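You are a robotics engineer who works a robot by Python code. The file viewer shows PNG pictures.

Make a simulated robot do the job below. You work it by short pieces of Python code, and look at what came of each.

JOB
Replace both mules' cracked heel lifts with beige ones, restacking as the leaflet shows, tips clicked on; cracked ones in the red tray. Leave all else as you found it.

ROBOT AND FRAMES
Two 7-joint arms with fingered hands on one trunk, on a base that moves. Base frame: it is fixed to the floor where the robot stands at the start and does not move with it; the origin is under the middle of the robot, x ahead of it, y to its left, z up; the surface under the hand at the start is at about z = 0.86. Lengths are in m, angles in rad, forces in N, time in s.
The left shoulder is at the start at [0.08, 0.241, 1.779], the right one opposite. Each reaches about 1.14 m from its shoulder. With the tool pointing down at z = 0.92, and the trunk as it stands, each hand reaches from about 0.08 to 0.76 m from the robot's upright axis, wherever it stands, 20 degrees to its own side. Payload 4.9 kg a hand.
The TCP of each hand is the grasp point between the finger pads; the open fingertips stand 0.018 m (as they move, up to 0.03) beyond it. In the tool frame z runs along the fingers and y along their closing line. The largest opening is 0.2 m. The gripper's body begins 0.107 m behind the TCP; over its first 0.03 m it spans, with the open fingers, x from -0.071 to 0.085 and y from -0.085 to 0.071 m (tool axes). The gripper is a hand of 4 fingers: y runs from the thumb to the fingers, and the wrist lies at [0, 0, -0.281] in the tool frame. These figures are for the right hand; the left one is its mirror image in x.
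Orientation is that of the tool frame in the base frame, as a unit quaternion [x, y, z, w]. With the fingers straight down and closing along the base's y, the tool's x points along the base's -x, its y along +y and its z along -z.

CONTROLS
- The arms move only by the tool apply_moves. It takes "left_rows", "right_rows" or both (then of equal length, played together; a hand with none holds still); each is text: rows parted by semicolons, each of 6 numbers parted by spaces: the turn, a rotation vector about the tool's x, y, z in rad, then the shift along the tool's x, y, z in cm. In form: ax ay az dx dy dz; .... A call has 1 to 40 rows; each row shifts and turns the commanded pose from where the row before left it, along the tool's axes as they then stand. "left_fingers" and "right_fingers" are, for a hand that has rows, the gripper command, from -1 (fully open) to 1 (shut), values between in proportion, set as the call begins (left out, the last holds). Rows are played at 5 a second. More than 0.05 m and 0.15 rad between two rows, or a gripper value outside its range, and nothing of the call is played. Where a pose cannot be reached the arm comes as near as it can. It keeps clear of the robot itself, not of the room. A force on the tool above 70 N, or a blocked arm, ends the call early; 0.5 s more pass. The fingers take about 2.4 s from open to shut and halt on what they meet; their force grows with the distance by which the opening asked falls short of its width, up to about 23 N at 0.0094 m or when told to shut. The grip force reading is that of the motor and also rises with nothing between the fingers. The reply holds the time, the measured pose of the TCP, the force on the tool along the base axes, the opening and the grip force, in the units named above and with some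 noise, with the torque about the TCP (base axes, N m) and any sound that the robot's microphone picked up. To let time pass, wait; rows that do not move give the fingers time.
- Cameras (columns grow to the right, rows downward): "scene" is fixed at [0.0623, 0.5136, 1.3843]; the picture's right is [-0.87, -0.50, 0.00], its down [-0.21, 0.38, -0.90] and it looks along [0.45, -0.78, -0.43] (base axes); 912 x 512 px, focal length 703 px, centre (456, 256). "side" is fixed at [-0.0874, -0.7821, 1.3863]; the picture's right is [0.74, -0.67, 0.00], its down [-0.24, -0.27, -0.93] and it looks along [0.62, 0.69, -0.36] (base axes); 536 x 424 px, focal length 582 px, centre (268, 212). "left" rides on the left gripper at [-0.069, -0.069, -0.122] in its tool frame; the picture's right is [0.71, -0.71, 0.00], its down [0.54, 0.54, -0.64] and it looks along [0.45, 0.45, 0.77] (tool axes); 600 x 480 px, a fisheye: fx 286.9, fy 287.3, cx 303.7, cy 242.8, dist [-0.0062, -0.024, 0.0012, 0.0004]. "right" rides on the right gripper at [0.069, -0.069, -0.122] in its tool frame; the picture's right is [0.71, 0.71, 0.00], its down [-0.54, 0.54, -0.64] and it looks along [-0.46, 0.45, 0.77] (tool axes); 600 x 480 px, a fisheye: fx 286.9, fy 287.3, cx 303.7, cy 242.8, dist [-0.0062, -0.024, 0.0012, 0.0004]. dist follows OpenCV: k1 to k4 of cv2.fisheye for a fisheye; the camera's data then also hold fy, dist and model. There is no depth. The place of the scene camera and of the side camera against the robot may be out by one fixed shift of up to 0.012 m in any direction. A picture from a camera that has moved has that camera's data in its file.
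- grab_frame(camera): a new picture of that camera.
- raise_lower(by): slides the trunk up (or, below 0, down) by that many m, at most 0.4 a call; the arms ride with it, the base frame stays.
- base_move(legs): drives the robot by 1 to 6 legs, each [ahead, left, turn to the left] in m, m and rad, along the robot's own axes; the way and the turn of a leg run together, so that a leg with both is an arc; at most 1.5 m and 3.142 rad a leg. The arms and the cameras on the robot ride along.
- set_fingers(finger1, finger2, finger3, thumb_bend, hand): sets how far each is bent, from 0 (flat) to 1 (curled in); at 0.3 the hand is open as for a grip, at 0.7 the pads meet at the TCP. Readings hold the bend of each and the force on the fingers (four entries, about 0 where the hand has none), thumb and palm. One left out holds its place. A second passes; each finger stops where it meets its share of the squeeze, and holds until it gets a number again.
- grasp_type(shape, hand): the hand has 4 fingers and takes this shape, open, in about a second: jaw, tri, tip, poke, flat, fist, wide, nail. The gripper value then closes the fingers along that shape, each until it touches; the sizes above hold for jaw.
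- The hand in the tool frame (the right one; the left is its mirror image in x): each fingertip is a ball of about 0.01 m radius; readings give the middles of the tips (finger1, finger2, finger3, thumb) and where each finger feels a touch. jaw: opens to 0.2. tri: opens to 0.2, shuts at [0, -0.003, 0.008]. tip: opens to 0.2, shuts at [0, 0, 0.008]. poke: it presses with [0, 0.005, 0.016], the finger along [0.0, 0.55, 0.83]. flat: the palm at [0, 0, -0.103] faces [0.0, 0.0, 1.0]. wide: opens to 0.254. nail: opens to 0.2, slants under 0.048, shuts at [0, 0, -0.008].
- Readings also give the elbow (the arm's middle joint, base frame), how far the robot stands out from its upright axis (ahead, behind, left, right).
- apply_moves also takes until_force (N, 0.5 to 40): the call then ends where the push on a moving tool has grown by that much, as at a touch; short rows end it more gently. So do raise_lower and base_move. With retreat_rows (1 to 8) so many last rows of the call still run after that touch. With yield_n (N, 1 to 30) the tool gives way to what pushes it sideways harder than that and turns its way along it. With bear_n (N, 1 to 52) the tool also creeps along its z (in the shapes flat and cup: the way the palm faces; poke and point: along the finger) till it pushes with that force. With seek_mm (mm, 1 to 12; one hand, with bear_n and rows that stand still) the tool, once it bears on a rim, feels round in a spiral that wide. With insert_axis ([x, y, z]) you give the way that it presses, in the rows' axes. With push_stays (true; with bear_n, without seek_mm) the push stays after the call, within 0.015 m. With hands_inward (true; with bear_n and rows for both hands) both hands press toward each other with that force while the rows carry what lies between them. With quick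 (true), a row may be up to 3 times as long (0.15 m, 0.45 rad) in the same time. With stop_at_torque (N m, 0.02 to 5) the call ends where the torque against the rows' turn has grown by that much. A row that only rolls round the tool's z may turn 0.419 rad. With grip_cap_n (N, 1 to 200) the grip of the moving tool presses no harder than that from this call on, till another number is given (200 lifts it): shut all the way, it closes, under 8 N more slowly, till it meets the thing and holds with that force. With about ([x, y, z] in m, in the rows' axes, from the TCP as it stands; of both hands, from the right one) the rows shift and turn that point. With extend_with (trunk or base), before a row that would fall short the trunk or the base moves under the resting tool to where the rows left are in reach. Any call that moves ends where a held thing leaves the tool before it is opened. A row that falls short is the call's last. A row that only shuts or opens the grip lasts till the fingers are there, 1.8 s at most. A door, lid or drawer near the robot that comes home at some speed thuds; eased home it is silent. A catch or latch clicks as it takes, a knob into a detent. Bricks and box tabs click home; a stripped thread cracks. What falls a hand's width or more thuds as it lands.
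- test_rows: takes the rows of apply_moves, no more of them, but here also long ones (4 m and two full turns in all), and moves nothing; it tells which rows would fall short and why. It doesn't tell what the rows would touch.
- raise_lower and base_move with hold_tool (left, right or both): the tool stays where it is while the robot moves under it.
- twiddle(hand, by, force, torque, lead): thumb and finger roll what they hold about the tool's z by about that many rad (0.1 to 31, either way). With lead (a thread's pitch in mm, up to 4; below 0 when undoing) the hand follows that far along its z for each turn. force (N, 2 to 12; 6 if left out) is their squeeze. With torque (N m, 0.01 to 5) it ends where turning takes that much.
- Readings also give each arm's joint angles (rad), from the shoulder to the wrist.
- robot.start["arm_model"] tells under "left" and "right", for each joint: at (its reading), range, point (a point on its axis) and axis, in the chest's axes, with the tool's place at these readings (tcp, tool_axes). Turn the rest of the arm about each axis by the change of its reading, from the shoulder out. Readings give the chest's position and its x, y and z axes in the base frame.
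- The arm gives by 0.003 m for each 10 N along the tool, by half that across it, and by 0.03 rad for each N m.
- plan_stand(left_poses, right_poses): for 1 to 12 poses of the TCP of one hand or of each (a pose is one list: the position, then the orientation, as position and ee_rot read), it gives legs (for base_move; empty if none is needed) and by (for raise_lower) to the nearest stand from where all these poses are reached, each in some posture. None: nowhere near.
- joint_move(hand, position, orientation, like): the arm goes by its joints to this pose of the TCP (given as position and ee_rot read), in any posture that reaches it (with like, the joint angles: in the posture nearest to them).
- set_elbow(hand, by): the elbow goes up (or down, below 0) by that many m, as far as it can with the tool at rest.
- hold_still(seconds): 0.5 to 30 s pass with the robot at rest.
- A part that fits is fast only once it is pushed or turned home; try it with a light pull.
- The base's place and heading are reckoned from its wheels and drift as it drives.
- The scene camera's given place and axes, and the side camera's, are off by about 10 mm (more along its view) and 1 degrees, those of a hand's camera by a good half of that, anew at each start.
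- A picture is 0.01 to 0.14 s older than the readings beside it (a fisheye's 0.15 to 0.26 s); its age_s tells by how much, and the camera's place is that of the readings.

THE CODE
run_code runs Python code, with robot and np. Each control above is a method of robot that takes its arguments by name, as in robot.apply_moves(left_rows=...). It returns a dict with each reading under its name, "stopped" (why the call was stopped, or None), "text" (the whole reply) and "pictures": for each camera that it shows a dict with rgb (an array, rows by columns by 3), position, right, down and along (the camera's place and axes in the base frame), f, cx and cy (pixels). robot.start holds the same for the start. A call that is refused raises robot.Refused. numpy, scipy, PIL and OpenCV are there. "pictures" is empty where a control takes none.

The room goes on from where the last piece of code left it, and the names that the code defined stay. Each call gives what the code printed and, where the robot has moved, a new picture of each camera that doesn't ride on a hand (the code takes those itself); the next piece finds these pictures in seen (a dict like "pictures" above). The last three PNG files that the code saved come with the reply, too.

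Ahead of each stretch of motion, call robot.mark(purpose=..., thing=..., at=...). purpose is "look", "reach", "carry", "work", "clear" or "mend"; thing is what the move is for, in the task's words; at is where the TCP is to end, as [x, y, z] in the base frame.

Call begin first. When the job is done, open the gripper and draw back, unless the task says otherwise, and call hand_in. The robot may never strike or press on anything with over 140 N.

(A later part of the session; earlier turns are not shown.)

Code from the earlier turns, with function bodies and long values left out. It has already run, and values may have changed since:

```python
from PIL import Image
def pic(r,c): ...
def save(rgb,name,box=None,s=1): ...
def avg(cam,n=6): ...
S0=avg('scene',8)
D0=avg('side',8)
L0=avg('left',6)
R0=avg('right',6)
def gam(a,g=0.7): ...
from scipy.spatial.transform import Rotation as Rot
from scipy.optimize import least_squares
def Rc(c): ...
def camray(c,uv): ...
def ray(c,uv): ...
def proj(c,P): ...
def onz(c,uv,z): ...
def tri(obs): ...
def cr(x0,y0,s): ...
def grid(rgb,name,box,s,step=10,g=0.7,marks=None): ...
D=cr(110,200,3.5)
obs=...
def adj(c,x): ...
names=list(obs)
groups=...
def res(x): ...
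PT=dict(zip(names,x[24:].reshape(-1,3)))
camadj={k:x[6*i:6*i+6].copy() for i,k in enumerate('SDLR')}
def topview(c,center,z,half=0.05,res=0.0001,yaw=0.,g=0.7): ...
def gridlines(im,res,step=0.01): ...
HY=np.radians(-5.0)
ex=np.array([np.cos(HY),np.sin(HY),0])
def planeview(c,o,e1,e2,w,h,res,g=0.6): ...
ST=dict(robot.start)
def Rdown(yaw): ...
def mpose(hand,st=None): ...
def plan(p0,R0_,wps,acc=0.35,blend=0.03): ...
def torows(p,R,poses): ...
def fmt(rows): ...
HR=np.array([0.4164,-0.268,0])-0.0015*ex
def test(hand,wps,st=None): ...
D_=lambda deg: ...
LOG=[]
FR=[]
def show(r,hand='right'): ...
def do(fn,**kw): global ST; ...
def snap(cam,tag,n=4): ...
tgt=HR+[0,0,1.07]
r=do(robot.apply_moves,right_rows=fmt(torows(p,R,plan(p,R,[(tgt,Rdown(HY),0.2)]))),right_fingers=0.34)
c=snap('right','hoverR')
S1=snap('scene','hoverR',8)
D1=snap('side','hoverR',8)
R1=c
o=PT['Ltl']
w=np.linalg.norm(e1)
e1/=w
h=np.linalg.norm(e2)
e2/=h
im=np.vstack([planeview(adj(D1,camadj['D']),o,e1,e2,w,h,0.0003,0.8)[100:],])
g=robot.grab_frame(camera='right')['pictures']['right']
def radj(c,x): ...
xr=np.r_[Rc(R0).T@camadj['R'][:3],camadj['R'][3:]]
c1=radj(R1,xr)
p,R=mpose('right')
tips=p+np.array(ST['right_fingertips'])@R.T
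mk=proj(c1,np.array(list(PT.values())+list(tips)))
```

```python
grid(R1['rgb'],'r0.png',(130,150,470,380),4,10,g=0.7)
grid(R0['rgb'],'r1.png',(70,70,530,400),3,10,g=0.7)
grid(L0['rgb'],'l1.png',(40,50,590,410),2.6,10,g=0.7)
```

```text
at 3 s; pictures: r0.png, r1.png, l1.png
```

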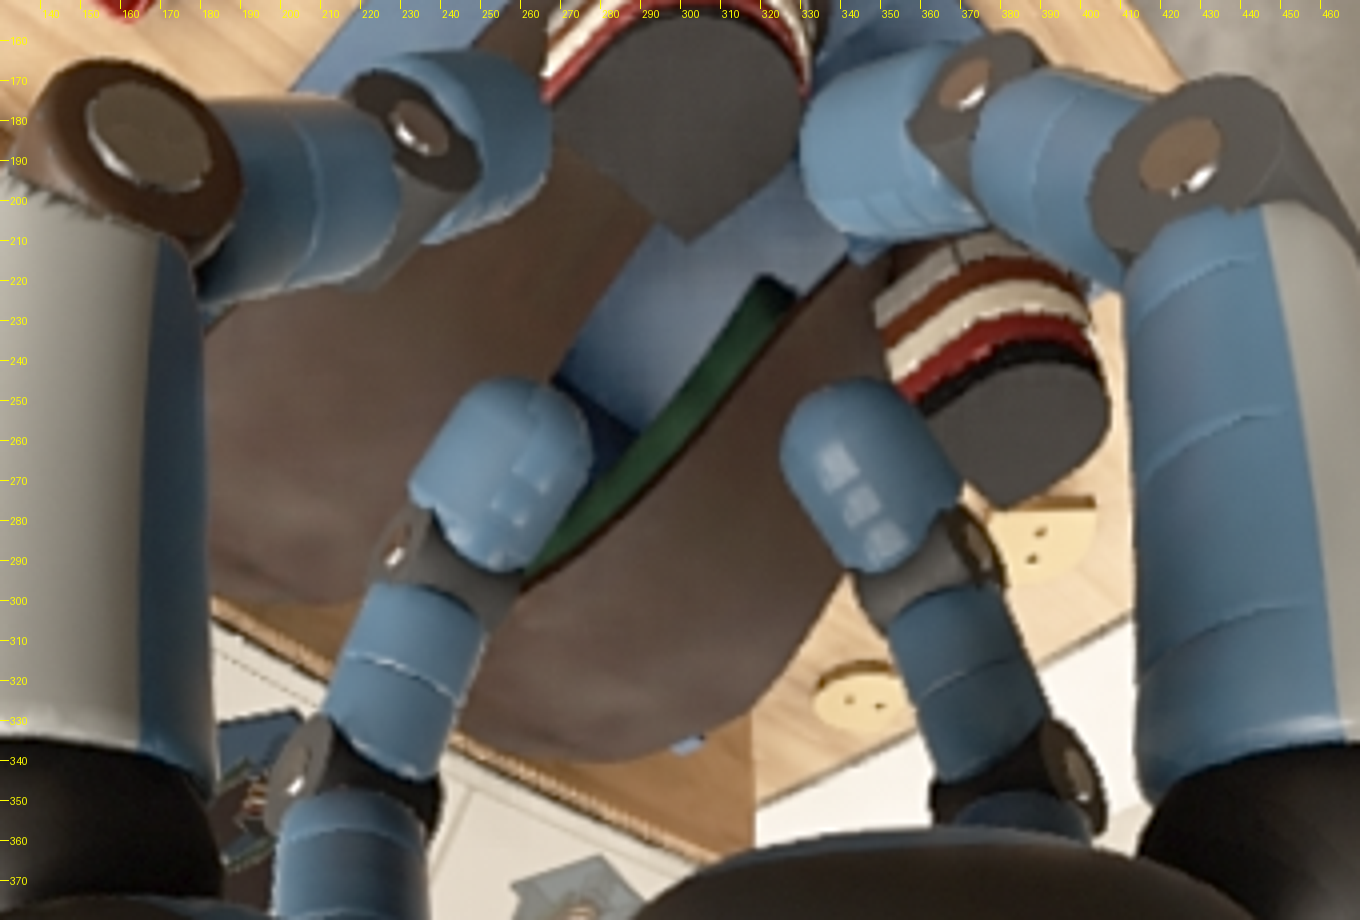

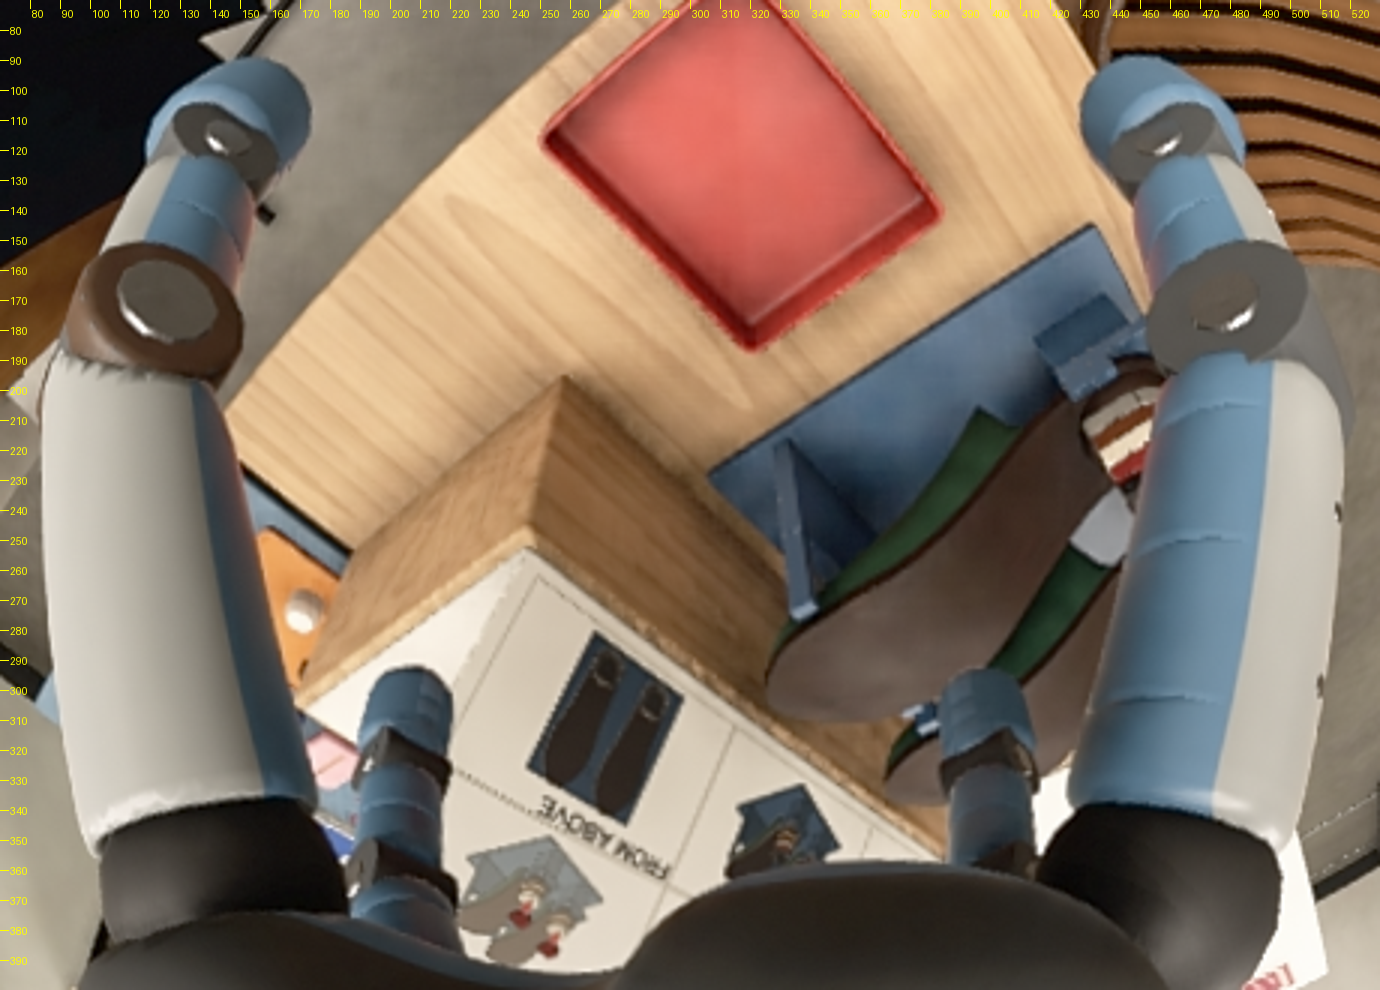

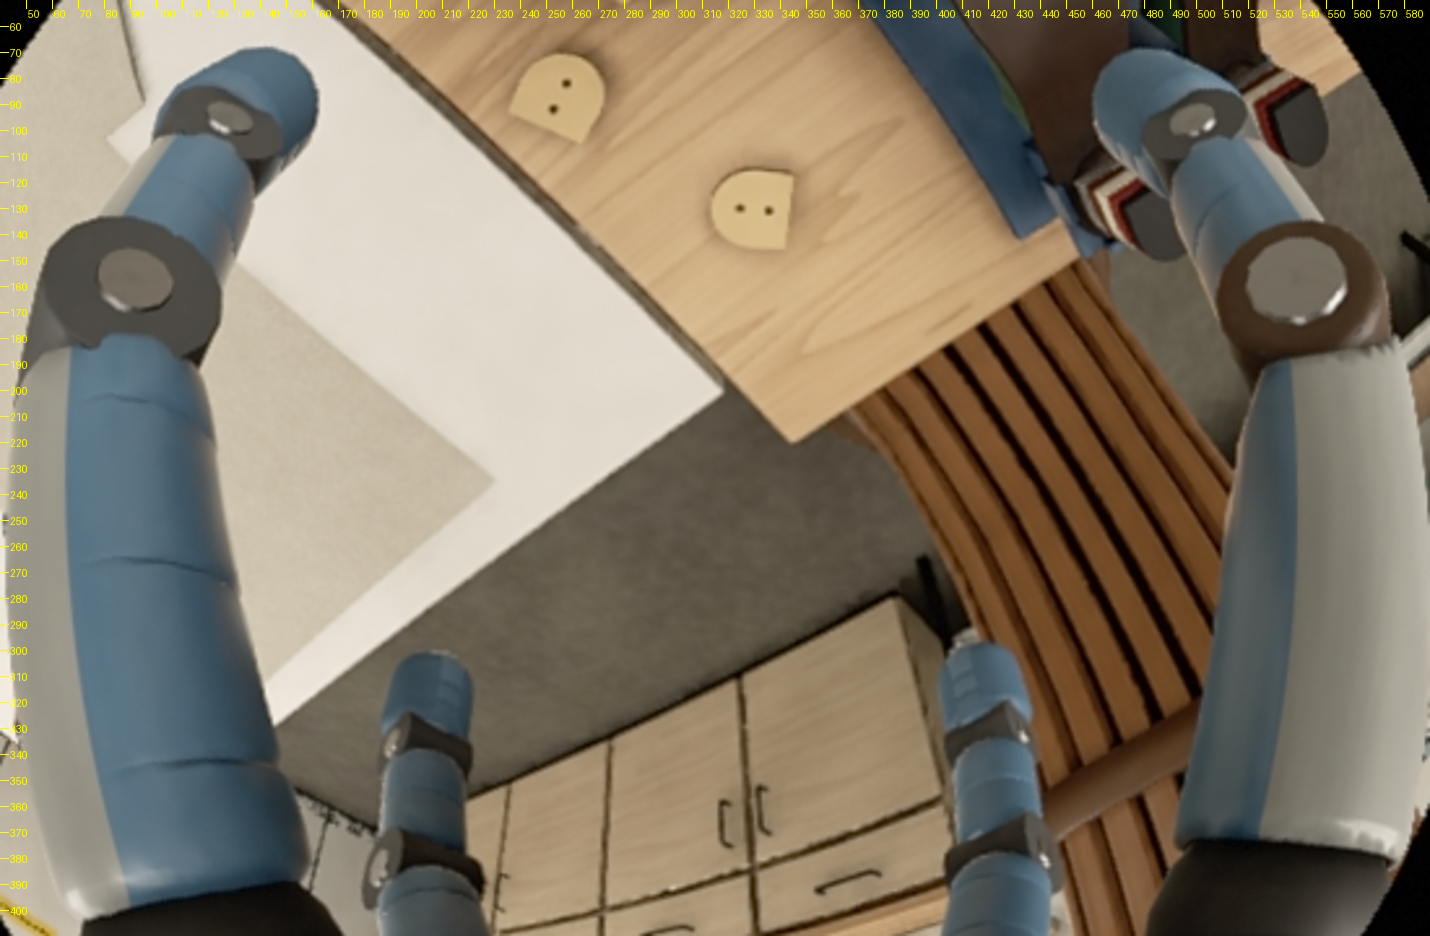

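```python
q0=cr(220,60,6); q1=cr(50,10,6); q2=cr(280,240,8)
for n,uv in {'bNm':q0(447,83),'tRp':q0(490,908),'tLp':q2(805,301),'tr1':q1(458,88),'tr2':q1(227,540),'tr3':q1(672,873),'tr4':q1(978,435),'XNm':q1(440,997),'XNmt':q1(168,1293),'Lfr':q1(174,1340),
  'B2hf':q2(881,345),'B2hr':q2(863,398),'B2c2':q2(994,299),'B1hr':q2(498,680),'B1hf':q2(559,691),'postLp':q2(172,772)}.items(): obs[n]['R1']=uv
views={'S':(S0,'S'),'D':(D0,'D'),'L':(L0,'L'),'R':(R0,'R'),'R1':(R1,'R'),'S1':(S1,'S'),'D1':(D1,'D')}
MOUNT={'right':(np.array([0.0686,-0.0686,-0.1217]),None),'left':(np.array([-0.0686,-0.0686,-0.1217]),None)}
sa,ca=0.6427876,0.7660444; h_=np.sqrt(.5)
MR={'right':np.array([[h_,h_,0],[-ca*h_,ca*h_,-sa],[-sa*h_,sa*h_,ca]]).T,'left':np.array([[h_,-h_,0],[ca*h_,ca*h_,-sa],[sa*h_,sa*h_,ca]]).T}
def toolof(c,hand):
    U,_,Vt=np.linalg.svd(Rc(c)@MR[hand].T); R=U@Vt; return np.array(c['position'])-R@MOUNT[hand][0],R
for c_,h in ((R0,'right'),(R1,'right'),(L0,'left')):
    p,R=toolof(c_,h); pm,Rm=mpose(h,c_['st']); print(p,pm,Rot.from_matrix(Rm.T@R).as_rotvec())
u1=cr(130,150,4); u0=cr(70,70,3); ul=cr(40,50,2.6); us=cr(440,90,6); ud=cr(210,150,6)
X_,Y_=np.array([1.,0,0]),np.array([0,1.,0])
# view, tool frame view, state, joint, radial dir, lateral dir, thumb?, pixel
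caps=[('R1','R1','A','P',-Y_,X_,1,u1(150,138)),('R1','R1','A','D',-Y_,X_,1,u1(419,127)),('R1','R1','A','D',X_,-Y_,0,u1(964,84)),('R1','R1','A','P',X_,-Y_,0,u1(1181,156)),
('R1','R1','A','D',-X_,-Y_,0,u1(395,545)),('R1','R1','A','P',-X_,-Y_,0,u1(293,772)),('R1','R1','A','D',Y_,X_,0,u1(977,545)),('R1','R1','A','P',Y_,X_,0,u1(1074,773)),
('R','R','O','P',-Y_,X_,1,u0(167,299)),('R','R','O','D',-Y_,X_,1,u0(228,137)),('R','R','O','D',X_,-Y_,0,u0(1161,140)),('R','R','O','P',X_,-Y_,0,u0(1225,302)),('R','R','O','D',-X_,-Y_,0,u0(364,758)),('R','R','O','P',-X_,-Y_,0,u0(359,875)),('R','R','O','D',Y_,X_,0,u0(1023,762)),
('L','L','O','D',-X_,-Y_,0,ul(229,117)),('L','L','O','P',-X_,-Y_,0,ul(136,279)),('L','L','O','D',-Y_,-X_,1,ul(1193,120)),('L','L','O','P',-Y_,-X_,1,ul(1296,279)),('L','L','O','D',Y_,-X_,0,ul(393,738)),('L','L','O','P',Y_,-X_,0,ul(379,869)),('L','L','O','D',X_,-Y_,0,ul(1019,724)),('L','L','O','P',X_,-Y_,0,ul(1044,851)),
('S1','R1','A','P',-X_,Y_,0,us(110,335)),('S1','R1','A','D',-X_,Y_,0,us(172,515)),('S1','R1','A','P',Y_,X_,0,us(293,487)),('S1','R1','A','D',Y_,X_,0,us(326,653)),('S1','R1','A','P',X_,Y_,0,us(747,455)),('S1','R1','A','D',X_,Y_,0,us(673,622)),('S1','R1','A','D',-Y_,X_,1,us(603,460)),('S1','R1','A','P',-Y_,X_,1,us(662,290)),
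('D1','R1','A','P',X_,-Y_,0,ud(203,478)),('D1','R1','A','D',X_,-Y_,0,ud(258,632)),('D1','R1','A','P',-Y_,X_,1,ud(658,503)),('D1','R1','A','D',-Y_,X_,1,ud(585,610)),('D1','R1','A','D',Y_,X_,0,ud(268,472)),
('S','L','O','P',Y_,X_,0,(100+195/4,10+292/4)),('S','L','O','D',Y_,X_,0,(100+182/4,10+490/4)),('S','L','O','P',X_,Y_,0,(100+767/4,10+258/4)),('S','L','O','D',X_,Y_,0,(100+830/4,10+440/4)),
('D','R','O','P',X_,-Y_,0,D(1118,63)),('D','R','O','D',X_,-Y_,0,D(1076,201)),
('S1','R1','A','B',X_,X_,0,us(620,680)),('S1','R1','A','B',Y_,X_,0,us(333,710)),('S1','R1','A','B',-Y_,X_,0,us(540,565)),('D1','R1','A','B',X_,X_,0,ud(305,680)),('D1','R1','A','B',Y_,X_,0,ud(338,555)),('D1','R1','A','B',-Y_,X_,0,ud(590,697)),
('R1','R1','A','B',Y_,X_,0,q0(742,1220)),('R1','R1','A','B',-X_,X_,0,q0(238,1218)),('R1','R1','A','B',X_,X_,0,q0(790,770)),('R1','R1','A','B',-Y_,X_,0,q0(160,745))]
TP={'R':toolof(R0,'right'),'R1':toolof(R1,'right'),'L':toolof(L0,'left')}
g0=np.array([.06,-.01,.075,-.045, .11,-.017,.10,-.055, .012,.013,.012,.013, .042,.008])
def cappt(g,k):
    v,tv,stt,j,rd,lt,th,uv=k
    if j=='B': q=rd*g[12]+[0,0,g[13]]
    else:
        i=(0 if stt=='A' else 4)+(0 if j=='D' else 2); w=g[8+(0 if j=='D' else 1)+2*th]; q=rd*g[i]+lt*w+[0,0,g[i+1]]
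    return TP[tv][0]+TP[tv][1]@q
def res(x):
    cs={k:radj(c_,x[6*'SDLR'.index(m):][:6]) for k,(c_,m) in views.items()}; g=x[24:38]; P=x[38:].reshape(-1,3); r=[]
    for n,p in zip(names,P):
        for k,uv in obs[n].items(): r+=list((proj(cs[k],p)-uv)/0.5)
    for k in caps: r+=list((proj(cs[k[0]],cappt(g,k))-k[7])/((2.5 if k[3]=='B' else 1.0) if k[0][0] in 'RL' else 0.6))
    r+=[(g[13]-0.0085)/0.0003]
    for i,k in enumerate('SDLR'):
        sp,sr=(0.012,0.012) if k in 'SD' else (0.007,0.01)
        r+=list(x[6*i:6*i+3]/sp)+list(x[6*i+3:6*i+6]/sr)
    for gg in groups:
        z=np.array([P[names.index(n),2] for n in gg]); r+=list((z-z.mean())/0.0005)
    return np.array(r)
sol=least_squares(res,np.r_[np.zeros(24),g0,np.array([PT[n] for n in names]).ravel()],loss='soft_l1',x_scale=0.001)
x=sol.x; print(x[:24].reshape(4,6)); print(x[24:38]); PT=dict(zip(names,x[38:].reshape(-1,3)))
CAL={c_:x[6*i:6*i+6].copy() for i,c_ in enumerate(['scene','side','left','right'])}
cs={k:radj(c_,x[6*'SDLR'.index(m):][:6]) for k,(c_,m) in views.items()}
for n in names: print(n,PT[n],{k:np.round(proj(cs[k],PT[n])-uv,1).tolist() for k,uv in obs[n].items()})
print([(k[0],k[3],np.round(proj(cs[k[0]],cappt(x[24:38],k))-k[7],1).tolist()) for k in caps])
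```

```text
[ 0.4881 -0.4821  1.1249] [ 0.4883 -0.4824  1.1252] [ 0.0004  0.0009 -0.    ]
[ 0.4135 -0.2667  1.0713] [ 0.4124 -0.2665  1.0723] [-0.0004  0.0017  0.0021]
[0.5875 0.0197 1.2051] [0.5872 0.0191 1.2047] [0.0019 0.0003 0.0027]
[[ 0.0069 -0.0096  0.0024 -0.0068  0.0015  0.0094]
 [ 0.0047 -0.0037 -0.0082  0.0116 -0.0005 -0.001 ]
 [-0.0061 -0.0005  0.0074 -0.0041  0.0034  0.0144]
 [ 0.0016  0.0018 -0.0172  0.0069 -0.0006 -0.0029]]
[ 0.0585 -0.0114  0.076  -0.0496  0.1072 -0.0202  0.0938 -0.0594  0.0102  0.0107  0.0103  0.0113  0.0444  0.0085]
B1hr [0.6602 0.047  0.8704] {'L': [0.0, -0.1], 'S': [-0.1, -0.2], 'R1': [0.2, -0.3]}
B1hf [0.6552 0.0642 0.8704] {'L': [0.2, -0.1], 'S': [-0.2, -0.1], 'D': [-0.3, 0.3], 'R1': [-0.0, 0.1]}
B1c1 [0.6748 0.0834 0.8703] {'L': [0.2, 0.1], 'S': [-0.1, -0.1]}
B1c2 [0.6272 0.0696 0.8703] {'L': [0.4, 0.0], 'S': [-0.3, -0.1]}
B2hr [0.5288 0.0335 0.8704] {'L': [-0.0, -0.0], 'S': [-0.1, -0.1], 'R1': [0.2, -0.1]}
B2hf [0.5152 0.0217 0.8705] {'L': [-0.1, -0.2], 'S': [-0.0, -0.1], 'D': [-0.7, 0.1], 'R1': [-0.2, -0.1]}
B2c1 [ 0.5208 -0.0048  0.8706] {'L': [-0.1, -0.2], 'S': [0.1, 0.2]}
B2c2 [0.4889 0.0319 0.8704] {'L': [-0.0, -0.6], 'S': [0.0, -0.1], 'D': [-0.3, -0.1], 'R1': [0.2, 0.0]}
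tLp [ 0.4436 -0.1337  1.0041] {'S': [0.4, 0.4], 'D': [0.2, -0.4], 'L': [0.1, -0.2], 'R1': [0.2, 0.3]}
tLm [ 0.4411 -0.175   1.0044] {'S': [-0.0, 0.1], 'D': [0.1, 0.1]}
tRp [ 0.4336 -0.2504  1.0043] {'S': [-0.5, -0.5], 'D': [-0.0, -0.1], 'L': [-0.3, 0.0], 'R1': [0.1, -0.6]}
tRm [ 0.4304 -0.2908  1.0042] {'S': [-0.2, 0.0], 'D': [-0.3, 0.1], 'L': [0.6, -0.2]}
bNp [ 0.3851 -0.0937  0.8687] {'S': [0.2, -0.3], 'D': [-0.0, 0.1], 'L': [-0.6, 0.1]}
bNm [ 0.3643 -0.3218  0.8689] {'S': [0.0, -0.0], 'D': [-0.6, 0.6], 'R': [0.2, 0.2], 'R1': [-0.8, 0.3]}
bFp [ 0.6379 -0.1159  0.8687] {'S': [0.0, -0.2], 'L': [-0.0, 0.1]}
bFm [ 0.6169 -0.3454  0.8689] {'D': [0.2, 0.4], 'R': [0.2, 0.4]}
TNm [ 0.3    -0.5421  0.8604] {'S': [0.5, -0.8], 'R': [-0.0, 0.5]}
TNp [0.3627 0.1333 0.8606] {'D': [0.3, 0.1], 'L': [0.0, 0.5]}
TFp [0.8771 0.0873 0.8607] {'S': [0.1, 0.2], 'L': [-0.1, -0.1]}
XNm [ 0.6281 -0.4457  0.8607] {'D': [-0.4, 0.3], 'R': [-0.5, -0.5], 'R1': [0.1, 0.6]}
XNmt [ 0.6257 -0.4454  0.9894] {'D': [-0.2, -0.1], 'R': [-0.0, -0.4], 'S': [0.0, 0.3], 'R1': [-0.3, 0.4]}
Lfl [ 0.6678 -0.0215  0.9945] {'S': [0.6, 0.4], 'L': [-0.3, 0.2], 'D': [1.6, -0.5]}
Lfr [ 0.6306 -0.4404  0.9943] {'S': [-0.8, -0.1], 'R': [0.1, 0.0], 'D': [-0.3, -0.1], 'R1': [-0.8, -0.4]}
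Ltl [ 0.8199 -0.0357  1.2548] {'S': [-0.0, -0.2], 'D': [-0.1, 0.5]}
tr1 [ 0.4143 -0.5341  0.8886] {'S': [-0.1, -0.5], 'R': [-0.1, 0.1], 'R1': [0.2, -0.2]}
tr2 [ 0.5285 -0.5399  0.8887] {'S': [1.4, 0.3], 'R': [-0.4, 0.6], 'D': [0.3, -1.0], 'R1': [0.6, -0.7]}
tr3 [ 0.5373 -0.3961  0.8887] {'R': [-0.1, 0.2], 'D': [0.5, -0.4], 'R1': [0.8, -0.7]}
tr4 [ 0.4228 -0.3886  0.8888] {'R': [0.2, -0.1], 'D': [-0.2, 0.5], 'R1': [-0.2, 0.4]}
postLp [ 0.5912 -0.12    0.9978] {'S': [-0.3, 0.2], 'L': [0.1, 0.1], 'R1': [-0.2, -0.3]}
postLm [ 0.5816 -0.2175  0.9976] {'S': [-0.5, 0.4], 'L': [0.4, 0.2], 'D': [0.3, -0.3], 'R': [-0.0, -0.2]}
postRp [ 0.5797 -0.2353  0.9975] {'S': [0.1, 0.1], 'L': [-0.1, 0.4], 'D': [0.1, -0.6], 'R': [-0.3, -0.1]}
postRm [ 0.5705 -0.3326  0.9974] {'D': [0.6, -0.9], 'R': [0.3, -0.1], 'S': [0.1, 0.1]}
[('R1', 'P', [6.3, 1.4]), ('R1', 'D', [-4.2, -10.9]), ('R1', 'D', [0.4, -0.0]), ('R1', 'P', [2.2, -1.8]), ('R1', 'D', [-0.1, -0.2]), ('R1', 'P', [-0.2, -0.2]), ('R1', 'D', [0.1, 0.3]), ('R1', 'P', [1.0, 0.5]), ('R', 'P', [-1.4, 0.4]), ('R', 'D', [0.3, 1.0]), ('R', 'D', [-0.5, -0.1]), ('R', 'P', [-0.9, 0.8]), ('R', 'D', [1.2, 0.2]), ('R', 'P', [-1.8, 1.3]), ('R', 'D', [0.0, -0.2]), ('L', 'D', [0.0, -0.1]), ('L', 'P', [-0.4, 0.4]), ('L', 'D', [-1.5, 0.4]), ('L', 'P', [0.6, -0.7]), ('L', 'D', [-0.6, 1.3]), ('L', 'P', [0.8, -1.5]), ('L', 'D', [1.3, 1.5]), ('L', 'P', [-0.3, -1.3]), ('S1', 'P', [0.2, -0.5]), ('S1', 'D', [1.5, -0.2]), ('S1', 'P', [-0.2, 0.4]), ('S1', 'D', [1.4, -1.3]), ('S1', 'P', [0.3, 0.1]), ('S1', 'D', [-1.9, -0.5]), ('S1', 'D', [1.5, 3.7]), ('S1', 'P', [-0.1, 0.9]), ('D1', 'P', [0.0, -0.2]), ('D1', 'D', [2.3, -1.4]), ('D1', 'P', [-1.7, -0.3]), ('D1', 'D', [1.0, 5.5]), ('D1', 'D', [0.1, 0.9]), ('S', 'P', [0.4, 0.3]), ('S', 'D', [-0.6, 0.1]), ('S', 'P', [-0.1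, -0.1]), ('S', 'D', [0.8, -0.1]), ('D', 'P', [-0.0, 0.7]), ('D', 'D', [0.2, 0.5]), ('S1', 'B', [-0.1, 0.1]), ('S1', 'B', [-1.1, -0.9]), ('S1', 'B', [-0.6, 2.0]), ('D1', 'B', [-1.2, -0.8]), ('D1', 'B', [0.2, 1.5]), ('D1', 'B', [-1.2, -0.7]), ('R1', 'B', [2.7, -0.1]), ('R1', 'B', [-2.8, -0.1]), ('R1', 'B', [4.7, -5.4]), ('R1', 'B', [-0.3, -1.4])]
at 3 s; pictures: none, as the robot has not moved
```

```python
caps_all=caps; caps=[k for k in caps_all if not k[6] and not (k[3]=='B' and k[4][1]<0)]
sol=least_squares(res,sol.x,loss='soft_l1',x_scale=0.001)
x=sol.x; print(x[:24].reshape(4,6)); print(x[24:38]); PT=dict(zip(names,x[38:].reshape(-1,3)))
CAL={c_:x[6*i:6*i+6].copy() for i,c_ in enumerate(['scene','side','left','right'])}
cs={k:radj(c_,x[6*'SDLR'.index(m):][:6]) for k,(c_,m) in views.items()}
print([(k[0],k[3],np.round(proj(cs[k[0]],cappt(x[24:38],k))-k[7],1).tolist()) for k in caps])
for n in ('tLp','tLm','tRp','tRm','TNm','TNp','bNp','bNm','bFp','bFm'): print(n,PT[n])
cal=lambda c:radj(c,CAL[c['cam']])
HR=(PT['tRp']+PT['tRm'])/2-0.0215*ex; HL=(PT['tLp']+PT['tLm'])/2-0.0215*ex; print(HR,HL)
Image.fromarray(np.hstack([gridlines(topview(cal(R1),H,HR[2],0.035,0.0001,HY),0.0001) for H in (HR,HL)])).save('a.png')
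```

```text
[[ 0.0066 -0.0099  0.0027 -0.0067  0.0018  0.0097]
 [ 0.0048 -0.004  -0.0077  0.0115 -0.0003 -0.0007]
 [-0.0059  0.0001  0.0072 -0.0024  0.0028  0.0146]
 [ 0.002   0.0017 -0.0171  0.0061 -0.0019 -0.0024]]
[   0.0597   -0.0109    0.0753   -0.0498    0.1069   -0.0204    0.0939   -0.0598    0.01      0.0107 -113.6417   51.5626    0.0433    0.0085]
[('R1', 'D', [1.9, -1.7]), ('R1', 'P', [0.4, -0.4]), ('R1', 'D', [-0.8, 0.1]), ('R1', 'P', [0.1, -0.4]), ('R1', 'D', [0.5, 0.6]), ('R1', 'P', [0.3, 0.4]), ('R', 'D', [-1.0, 0.5]), ('R', 'P', [-0.5, 1.2]), ('R', 'D', [1.5, 0.3]), ('R', 'P', [-2.1, 1.9]), ('R', 'D', [-0.4, -0.1]), ('L', 'D', [0.5, 0.4]), ('L', 'P', [-1.2, -0.2]), ('L', 'D', [-0.2, 1.0]), ('L', 'P', [0.5, -1.3]), ('L', 'D', [0.7, 1.3]), ('L', 'P', [-0.3, -1.0]), ('S1', 'P', [0.8, -0.3]), ('S1', 'D', [0.9, 0.3]), ('S1', 'P', [0.2, 0.4]), ('S1', 'D', [0.8, -0.3]), ('S1', 'P', [-0.1, 0.1]), ('S1', 'D', [-0.9, 0.3]), ('D1', 'P', [0.3, -0.3]), ('D1', 'D', [1.3, -0.6]), ('D1', 'D', [-0.4, 1.1]), ('S', 'P', [0.2, 0.1]), ('S', 'D', [-0.5, 0.2]), ('S', 'P', [-0.0, -0.3]), ('S', 'D', [0.7, -0.0]), ('D', 'P', [-0.1, 0.5]), ('D', 'D', [0.1, 0.4]), ('S1', 'B', [-0.8, 0.2]), ('S1', 'B', [-0.6, -0.9]), ('D1', 'B', [-0.8, -0.8]), ('D1', 'B', [0.5, 1.9]), ('R1', 'B', [1.6, -1.0]), ('R1', 'B', [-2.0, -0.9]), ('R1', 'B', [2.9, -4.3])]
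tLp [ 0.4437 -0.1338  1.0044]
tLm [ 0.4413 -0.1752  1.0047]
tRp [ 0.4336 -0.2504  1.0046]
tRm [ 0.4305 -0.2909  1.0045]
TNm [ 0.3002 -0.5418  0.8606]
TNp [0.3632 0.133  0.8608]
bNp [ 0.3854 -0.0939  0.869 ]
bNm [ 0.3645 -0.3219  0.8692]
bFp [ 0.6382 -0.1163  0.869 ]
bFm [ 0.6171 -0.3455  0.8691]
[ 0.4106 -0.2688  1.0046] [ 0.4211 -0.1526  1.0046]
at 3 s; pictures: a.png
```

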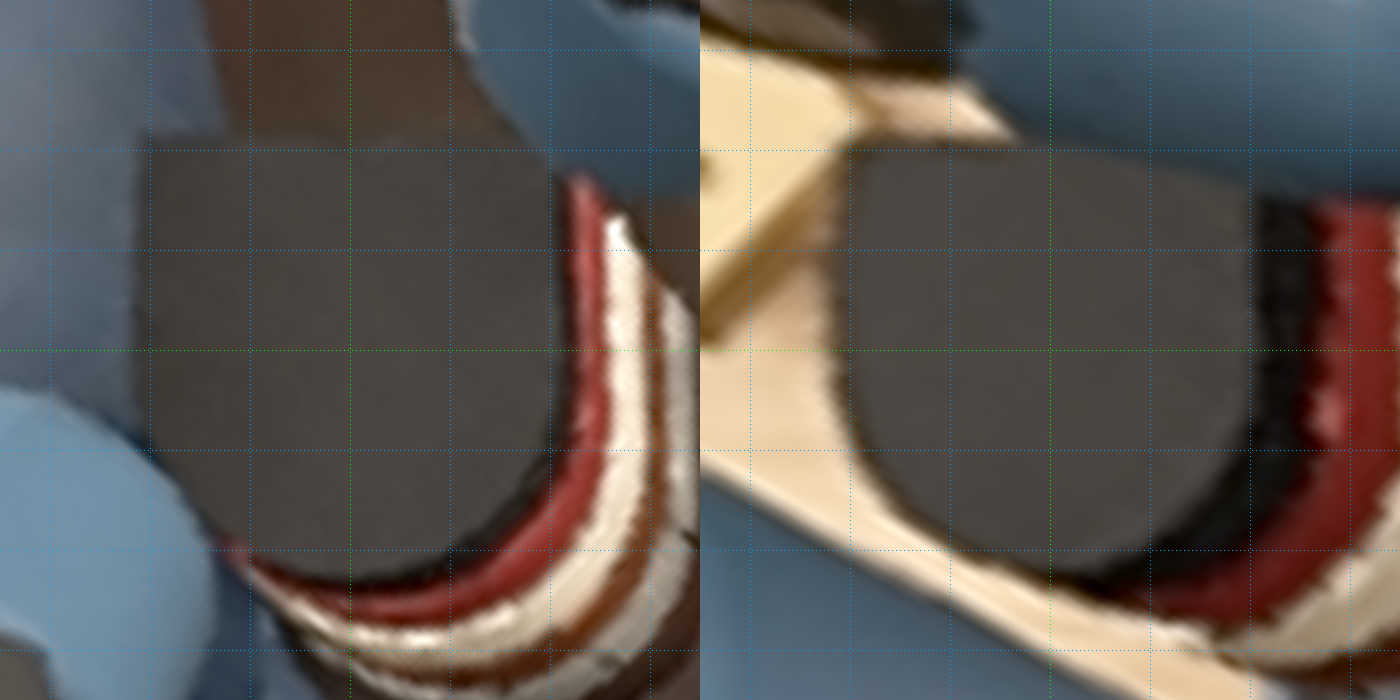

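```python
def cur(hand):
    return toolof(robot.grab_frame(camera=hand)['pictures'][hand],hand)
def yawof(R): return np.arctan2(-R[0,1],R[1,1])
def go(hand,wps,g=None,pad=0,lead=0,start=None,acc=0.35,**kw):
    p,R=start if start is not None else cur(hand)
    rows=[np.zeros(6)]*lead+torows(p,R,plan(p,R,wps,acc=acc))+[np.zeros(6)]*pad
    k={hand+'_rows':fmt(rows)}
    if g is not None: k[hand+'_fingers']=float(g)
    r=do(robot.apply_moves,**k,**kw); rep(r,hand,wps[-1][0]); return r
def rep(r,hand,tgt=None):
    p,R=cur(hand); pm,Rm=mpose(hand)
    print('t %.1f stop=%s pos'%(r['clock'],r['stopped']),p,'read-cam',np.round(1000*(pm-p),1),'err',None if tgt is None else np.round(1000*(p-tgt),1),'yaw %.2f'%np.degrees(yawof(R)),'tilt',np.round(R[:2,2],4))
    print('   F',r[hand+'_wrist_force'],'T',r[hand+'_ft_torque'],'w',r[hand+'_grip_width'],'gf',r[hand+'_grasp_force'],'ff',r[hand+'_finger forces'])
    print('   tips',r[hand+'_fingertips'])
    for k in r:
        if k not in robot.start and 'joints allow' not in k: print('   *',k,r[k])
def mark(purpose,thing,at): robot.mark(purpose=purpose,thing=thing,at=[round(float(v),4) for v in at])
tgt=np.array([0.4104,-0.2686,1.0105])
mark('reach',"right mule's tip",tgt)
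r=go('right',[(tgt,Rdown(HY),0.08)],g=0.42)
c=snap('right','atTipR'); S2=snap('scene','atTipR',6); D2=snap('side','atTipR',6)
p,R=cur('right'); tips=p+np.array(ST['right_fingertips'])@R.T
grid(c['rgb'],'r0.png',(200,130,410,310),6,10,marks=proj(cal(c),tips))
A=[]
grid(S2['rgb'],'s0.png',(460,190,570,300),9,10,marks=proj(cal(S2),tips))
grid(D2['rgb'],'d0.png',(235,245,335,345),10,10,marks=proj(cal(D2),tips))
```

```text
t 4.4 stop=None pos [ 0.4112 -0.2698  1.0117] read-cam [ 0.6  0.9 -1.6] err [ 0.8 -1.2  1.2] yaw -4.93 tilt [0.0016 0.0024]
   F [-0.1, -0.7, -0.3] T [0.0, 0.0, 0.0] w 0.0578 gf 0.1 ff [0.0, 0.0, 0.0, 0.1, 0.0, 0.0]
   tips [[0.0394, 0.0003, 0.008], [0.0, 0.0396, 0.0078], [-0.039, 0.0006, 0.0079], [-0.0002, -0.0397, 0.0078]]
at 4 s; pictures: scene, side, r0.png, s0.png, d0.png
```

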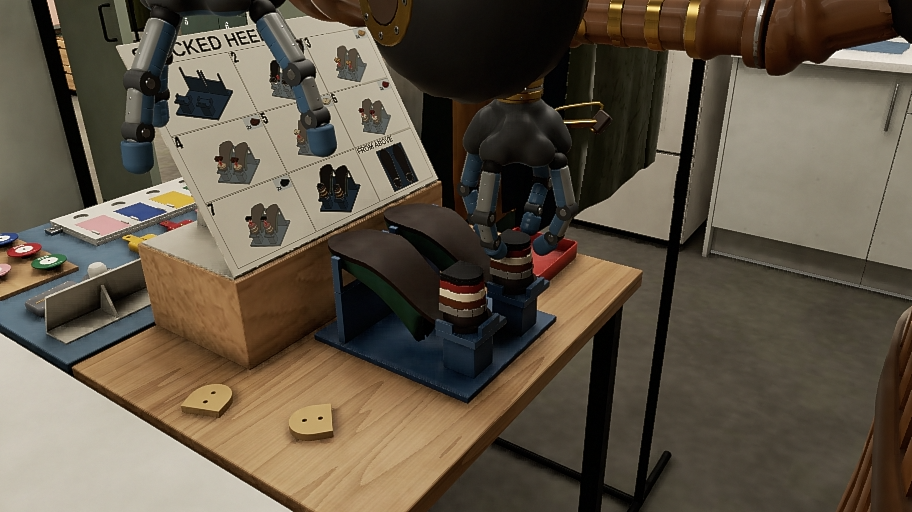

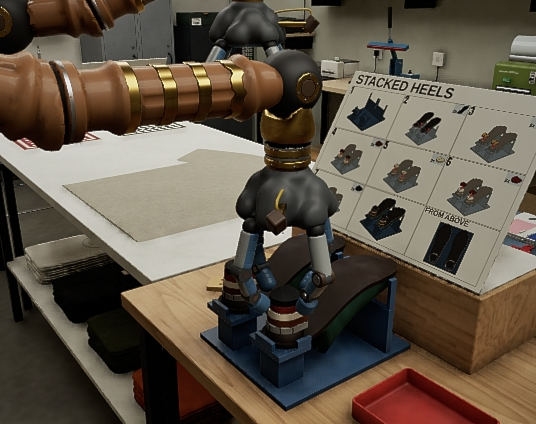

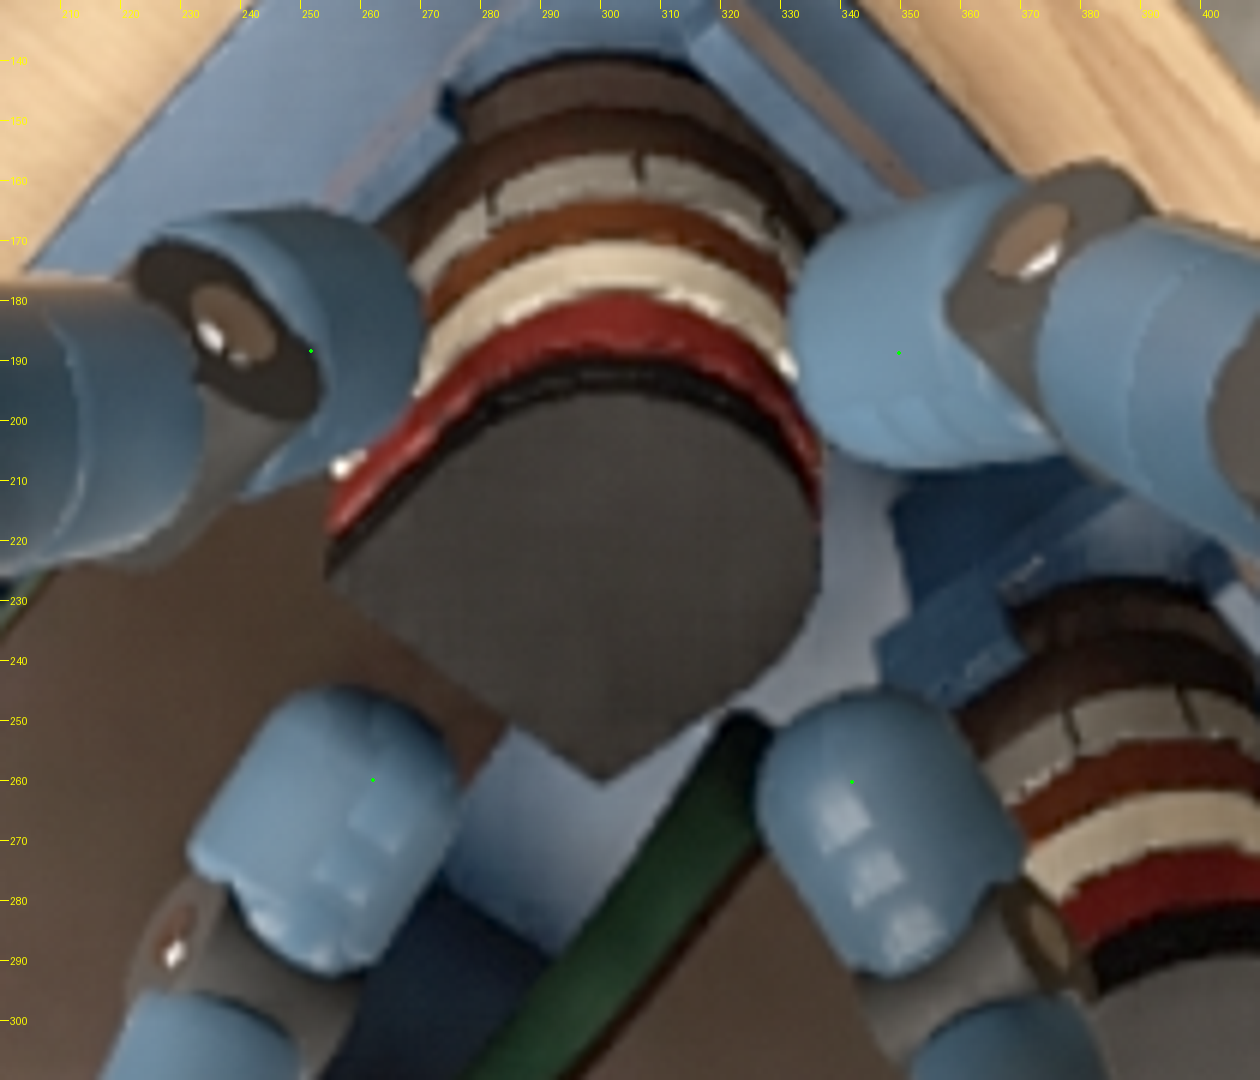

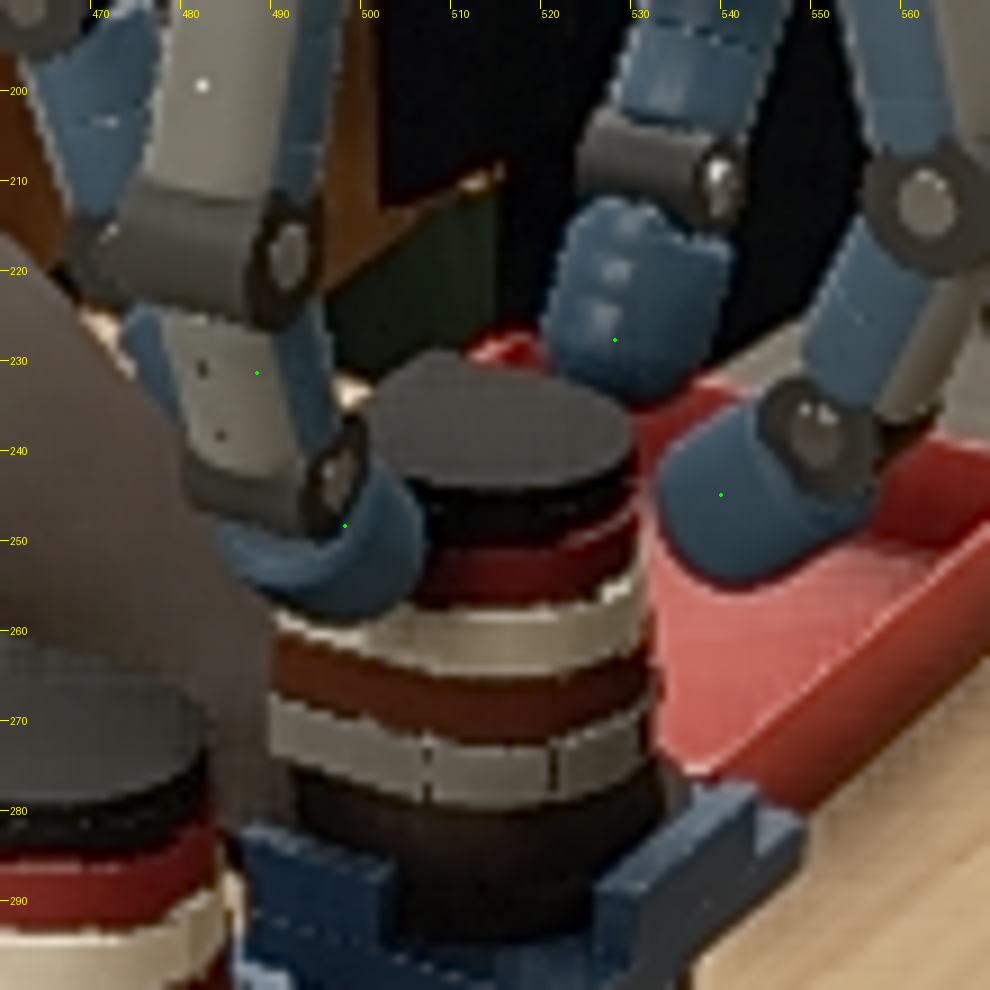

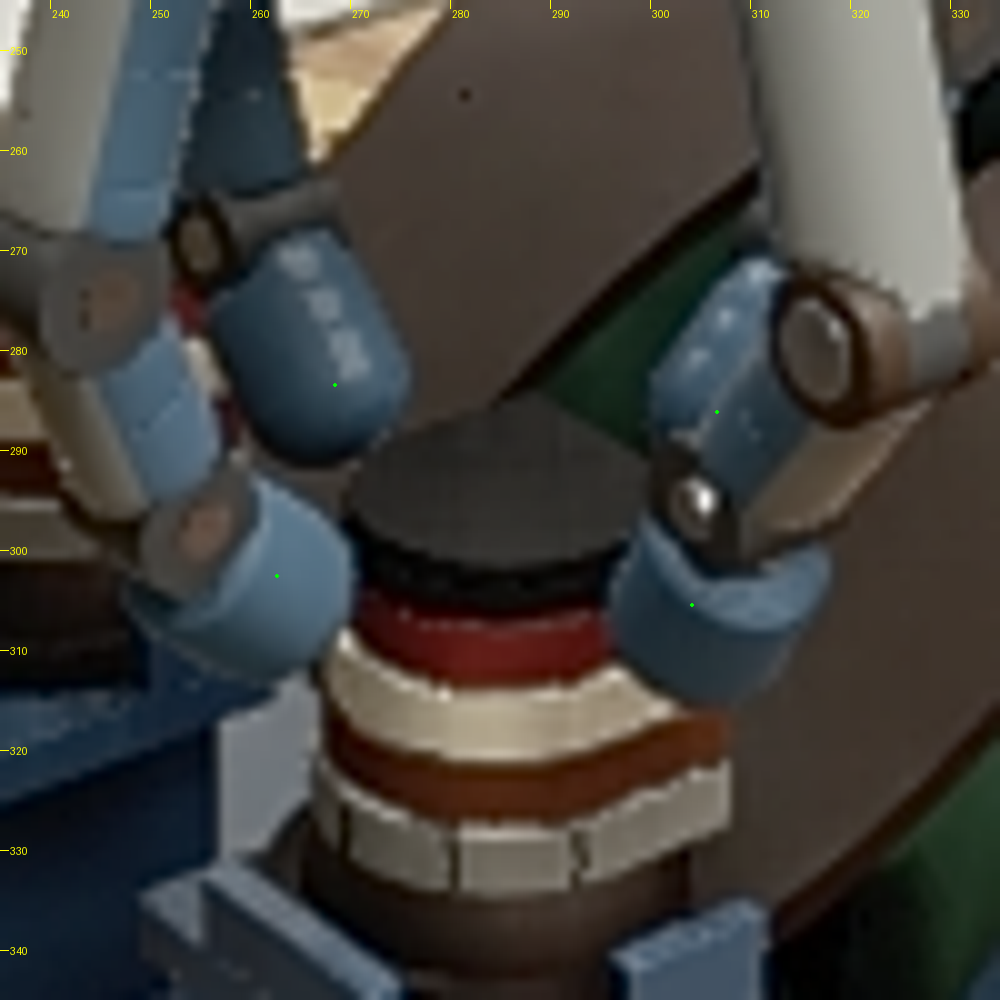

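```python
mark('reach',"right mule's tip",[0.4112,-0.2693,1.011])
r=do(robot.apply_moves,right_rows='0 0 0 0 0 0',right_fingers=1.0,grip_cap_n=16); rep(r,'right')
print(r['text'])
c=snap('right','gripTipR'); S3=snap('scene','gripTipR',6); D3=snap('side','gripTipR',6)
p,R=cur('right'); tips=p+np.array(ST['right_fingertips'])@R.T
grid(c['rgb'],'r0.png',(200,130,410,310),6,10,marks=proj(cal(c),tips))
grid(S3['rgb'],'s0.png',(460,190,570,300),9,10,marks=proj(cal(S3),tips))
```

```text
t 6.1 stop=None pos [ 0.4109 -0.2696  1.0113] read-cam [ 0.6  0.9 -1.6] err None yaw -4.90 tilt [0.0016 0.0025]
   F [-0.3, 0.4, 0.3] T [-0.02, 0.03, 0.0] w 0.0397 gf 16.3 ff [13.6, 14.6, 13.1, 0.0, 14.9, 0.0]
   tips [[0.0297, -0.0008, 0.0073], [0.0001, 0.0293, 0.008], [-0.029, -0.0002, 0.0078], [-0.0004, -0.0285, 0.008]]
   * left_mean force [-0.09, 0.06, 0.01]
   * right_mean force [0.09, -0.11, 0.12]
   * right_touch [[0.0217, -0.0003, 0.0081], [-0.0003, 0.0226, 0.0081], [-0.0224, -0.0003, 0.0078], [-0.0001, -0.022, 0.0079]]
clock: 6.1
left_position: [0.5871, 0.0194, 1.2044]
left_ee_rot: [-0.001, 1.0, 0.001, 0.0]
left_wrist_force: [-0.4, 1.1, 0.6]
left_mean force: [-0.09, 0.06, 0.01]
left_ft_torque: [-0.06, -0.01, -0.03]
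left_grip_width: 0.1998
left_grasp_force: 0.1
left_shape: jaw
left_bend: [0.3, 0.3, 0.3, 0.3]
left_finger forces: [0.0, 0.0, 0.1, 0.0, 0.0, 0.0]
left_fingertips: [[-0.1106, -0.0002, 0.0079], [-0.0004, 0.1101, 0.0073], [0.1092, -0.0008, 0.0082], [-0.0005, -0.1107, 0.008]]
left_joint angles: [-0.342, 0.265, -0.087, 1.726, 0.024, -1.99, 2.007]
left_elbow: [0.2262, 0.1862, 1.3581]
right_position: [0.4115, -0.2687, 1.0097]
right_ee_rot: [0.044, 0.999, 0.001, 0.001]
right_wrist_force: [-0.3, 0.4, 0.3]
right_mean force: [0.09, -0.11, 0.12]
right_ft_torque: [-0.02, 0.03, 0.0]
right_grip_width: 0.0397
right_grasp_force: 16.3
right_shape: jaw
right_bend: [0.62, 0.63, 0.63, 0.62]
right_finger forces: [13.6, 14.6, 13.1, 0.0, 14.9, 0.0]
right_fingertips: [[0.0297, -0.0008, 0.0073], [0.0001, 0.0293, 0.008], [-0.029, -0.0002, 0.0078], [-0.0004, -0.0285, 0.008]]
right_touch: [[0.0217, -0.0003, 0.0081], [-0.0003, 0.0226, 0.0081], [-0.0224, -0.0003, 0.0078], [-0.0001, -0.022, 0.0079]]
right_joint angles: [0.26, -0.284, -0.129, 1.845, -0.033, -1.559, -1.621]
right_elbow: [-0.0014, -0.216, 1.3367]
right joints allow a turn about the tool's z of: [5.411, -1.571]
trunk travel left (down, up): [-0.796, 0.044]
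robot x, y, heading: [0.0015, -0.0031, -0.002]
stands out: [0.708, 0.3, 0.34, 0.356]
chest position: [0.0048, -0.0014, 1.779]
chest axes: [[1.0, 0.0, -0.0026], [0.0, 1.0, 0.0007], [0.0026, -0.0007, 1.0]]
at 6 s; pictures: scene, side, r0.png, s0.png
```

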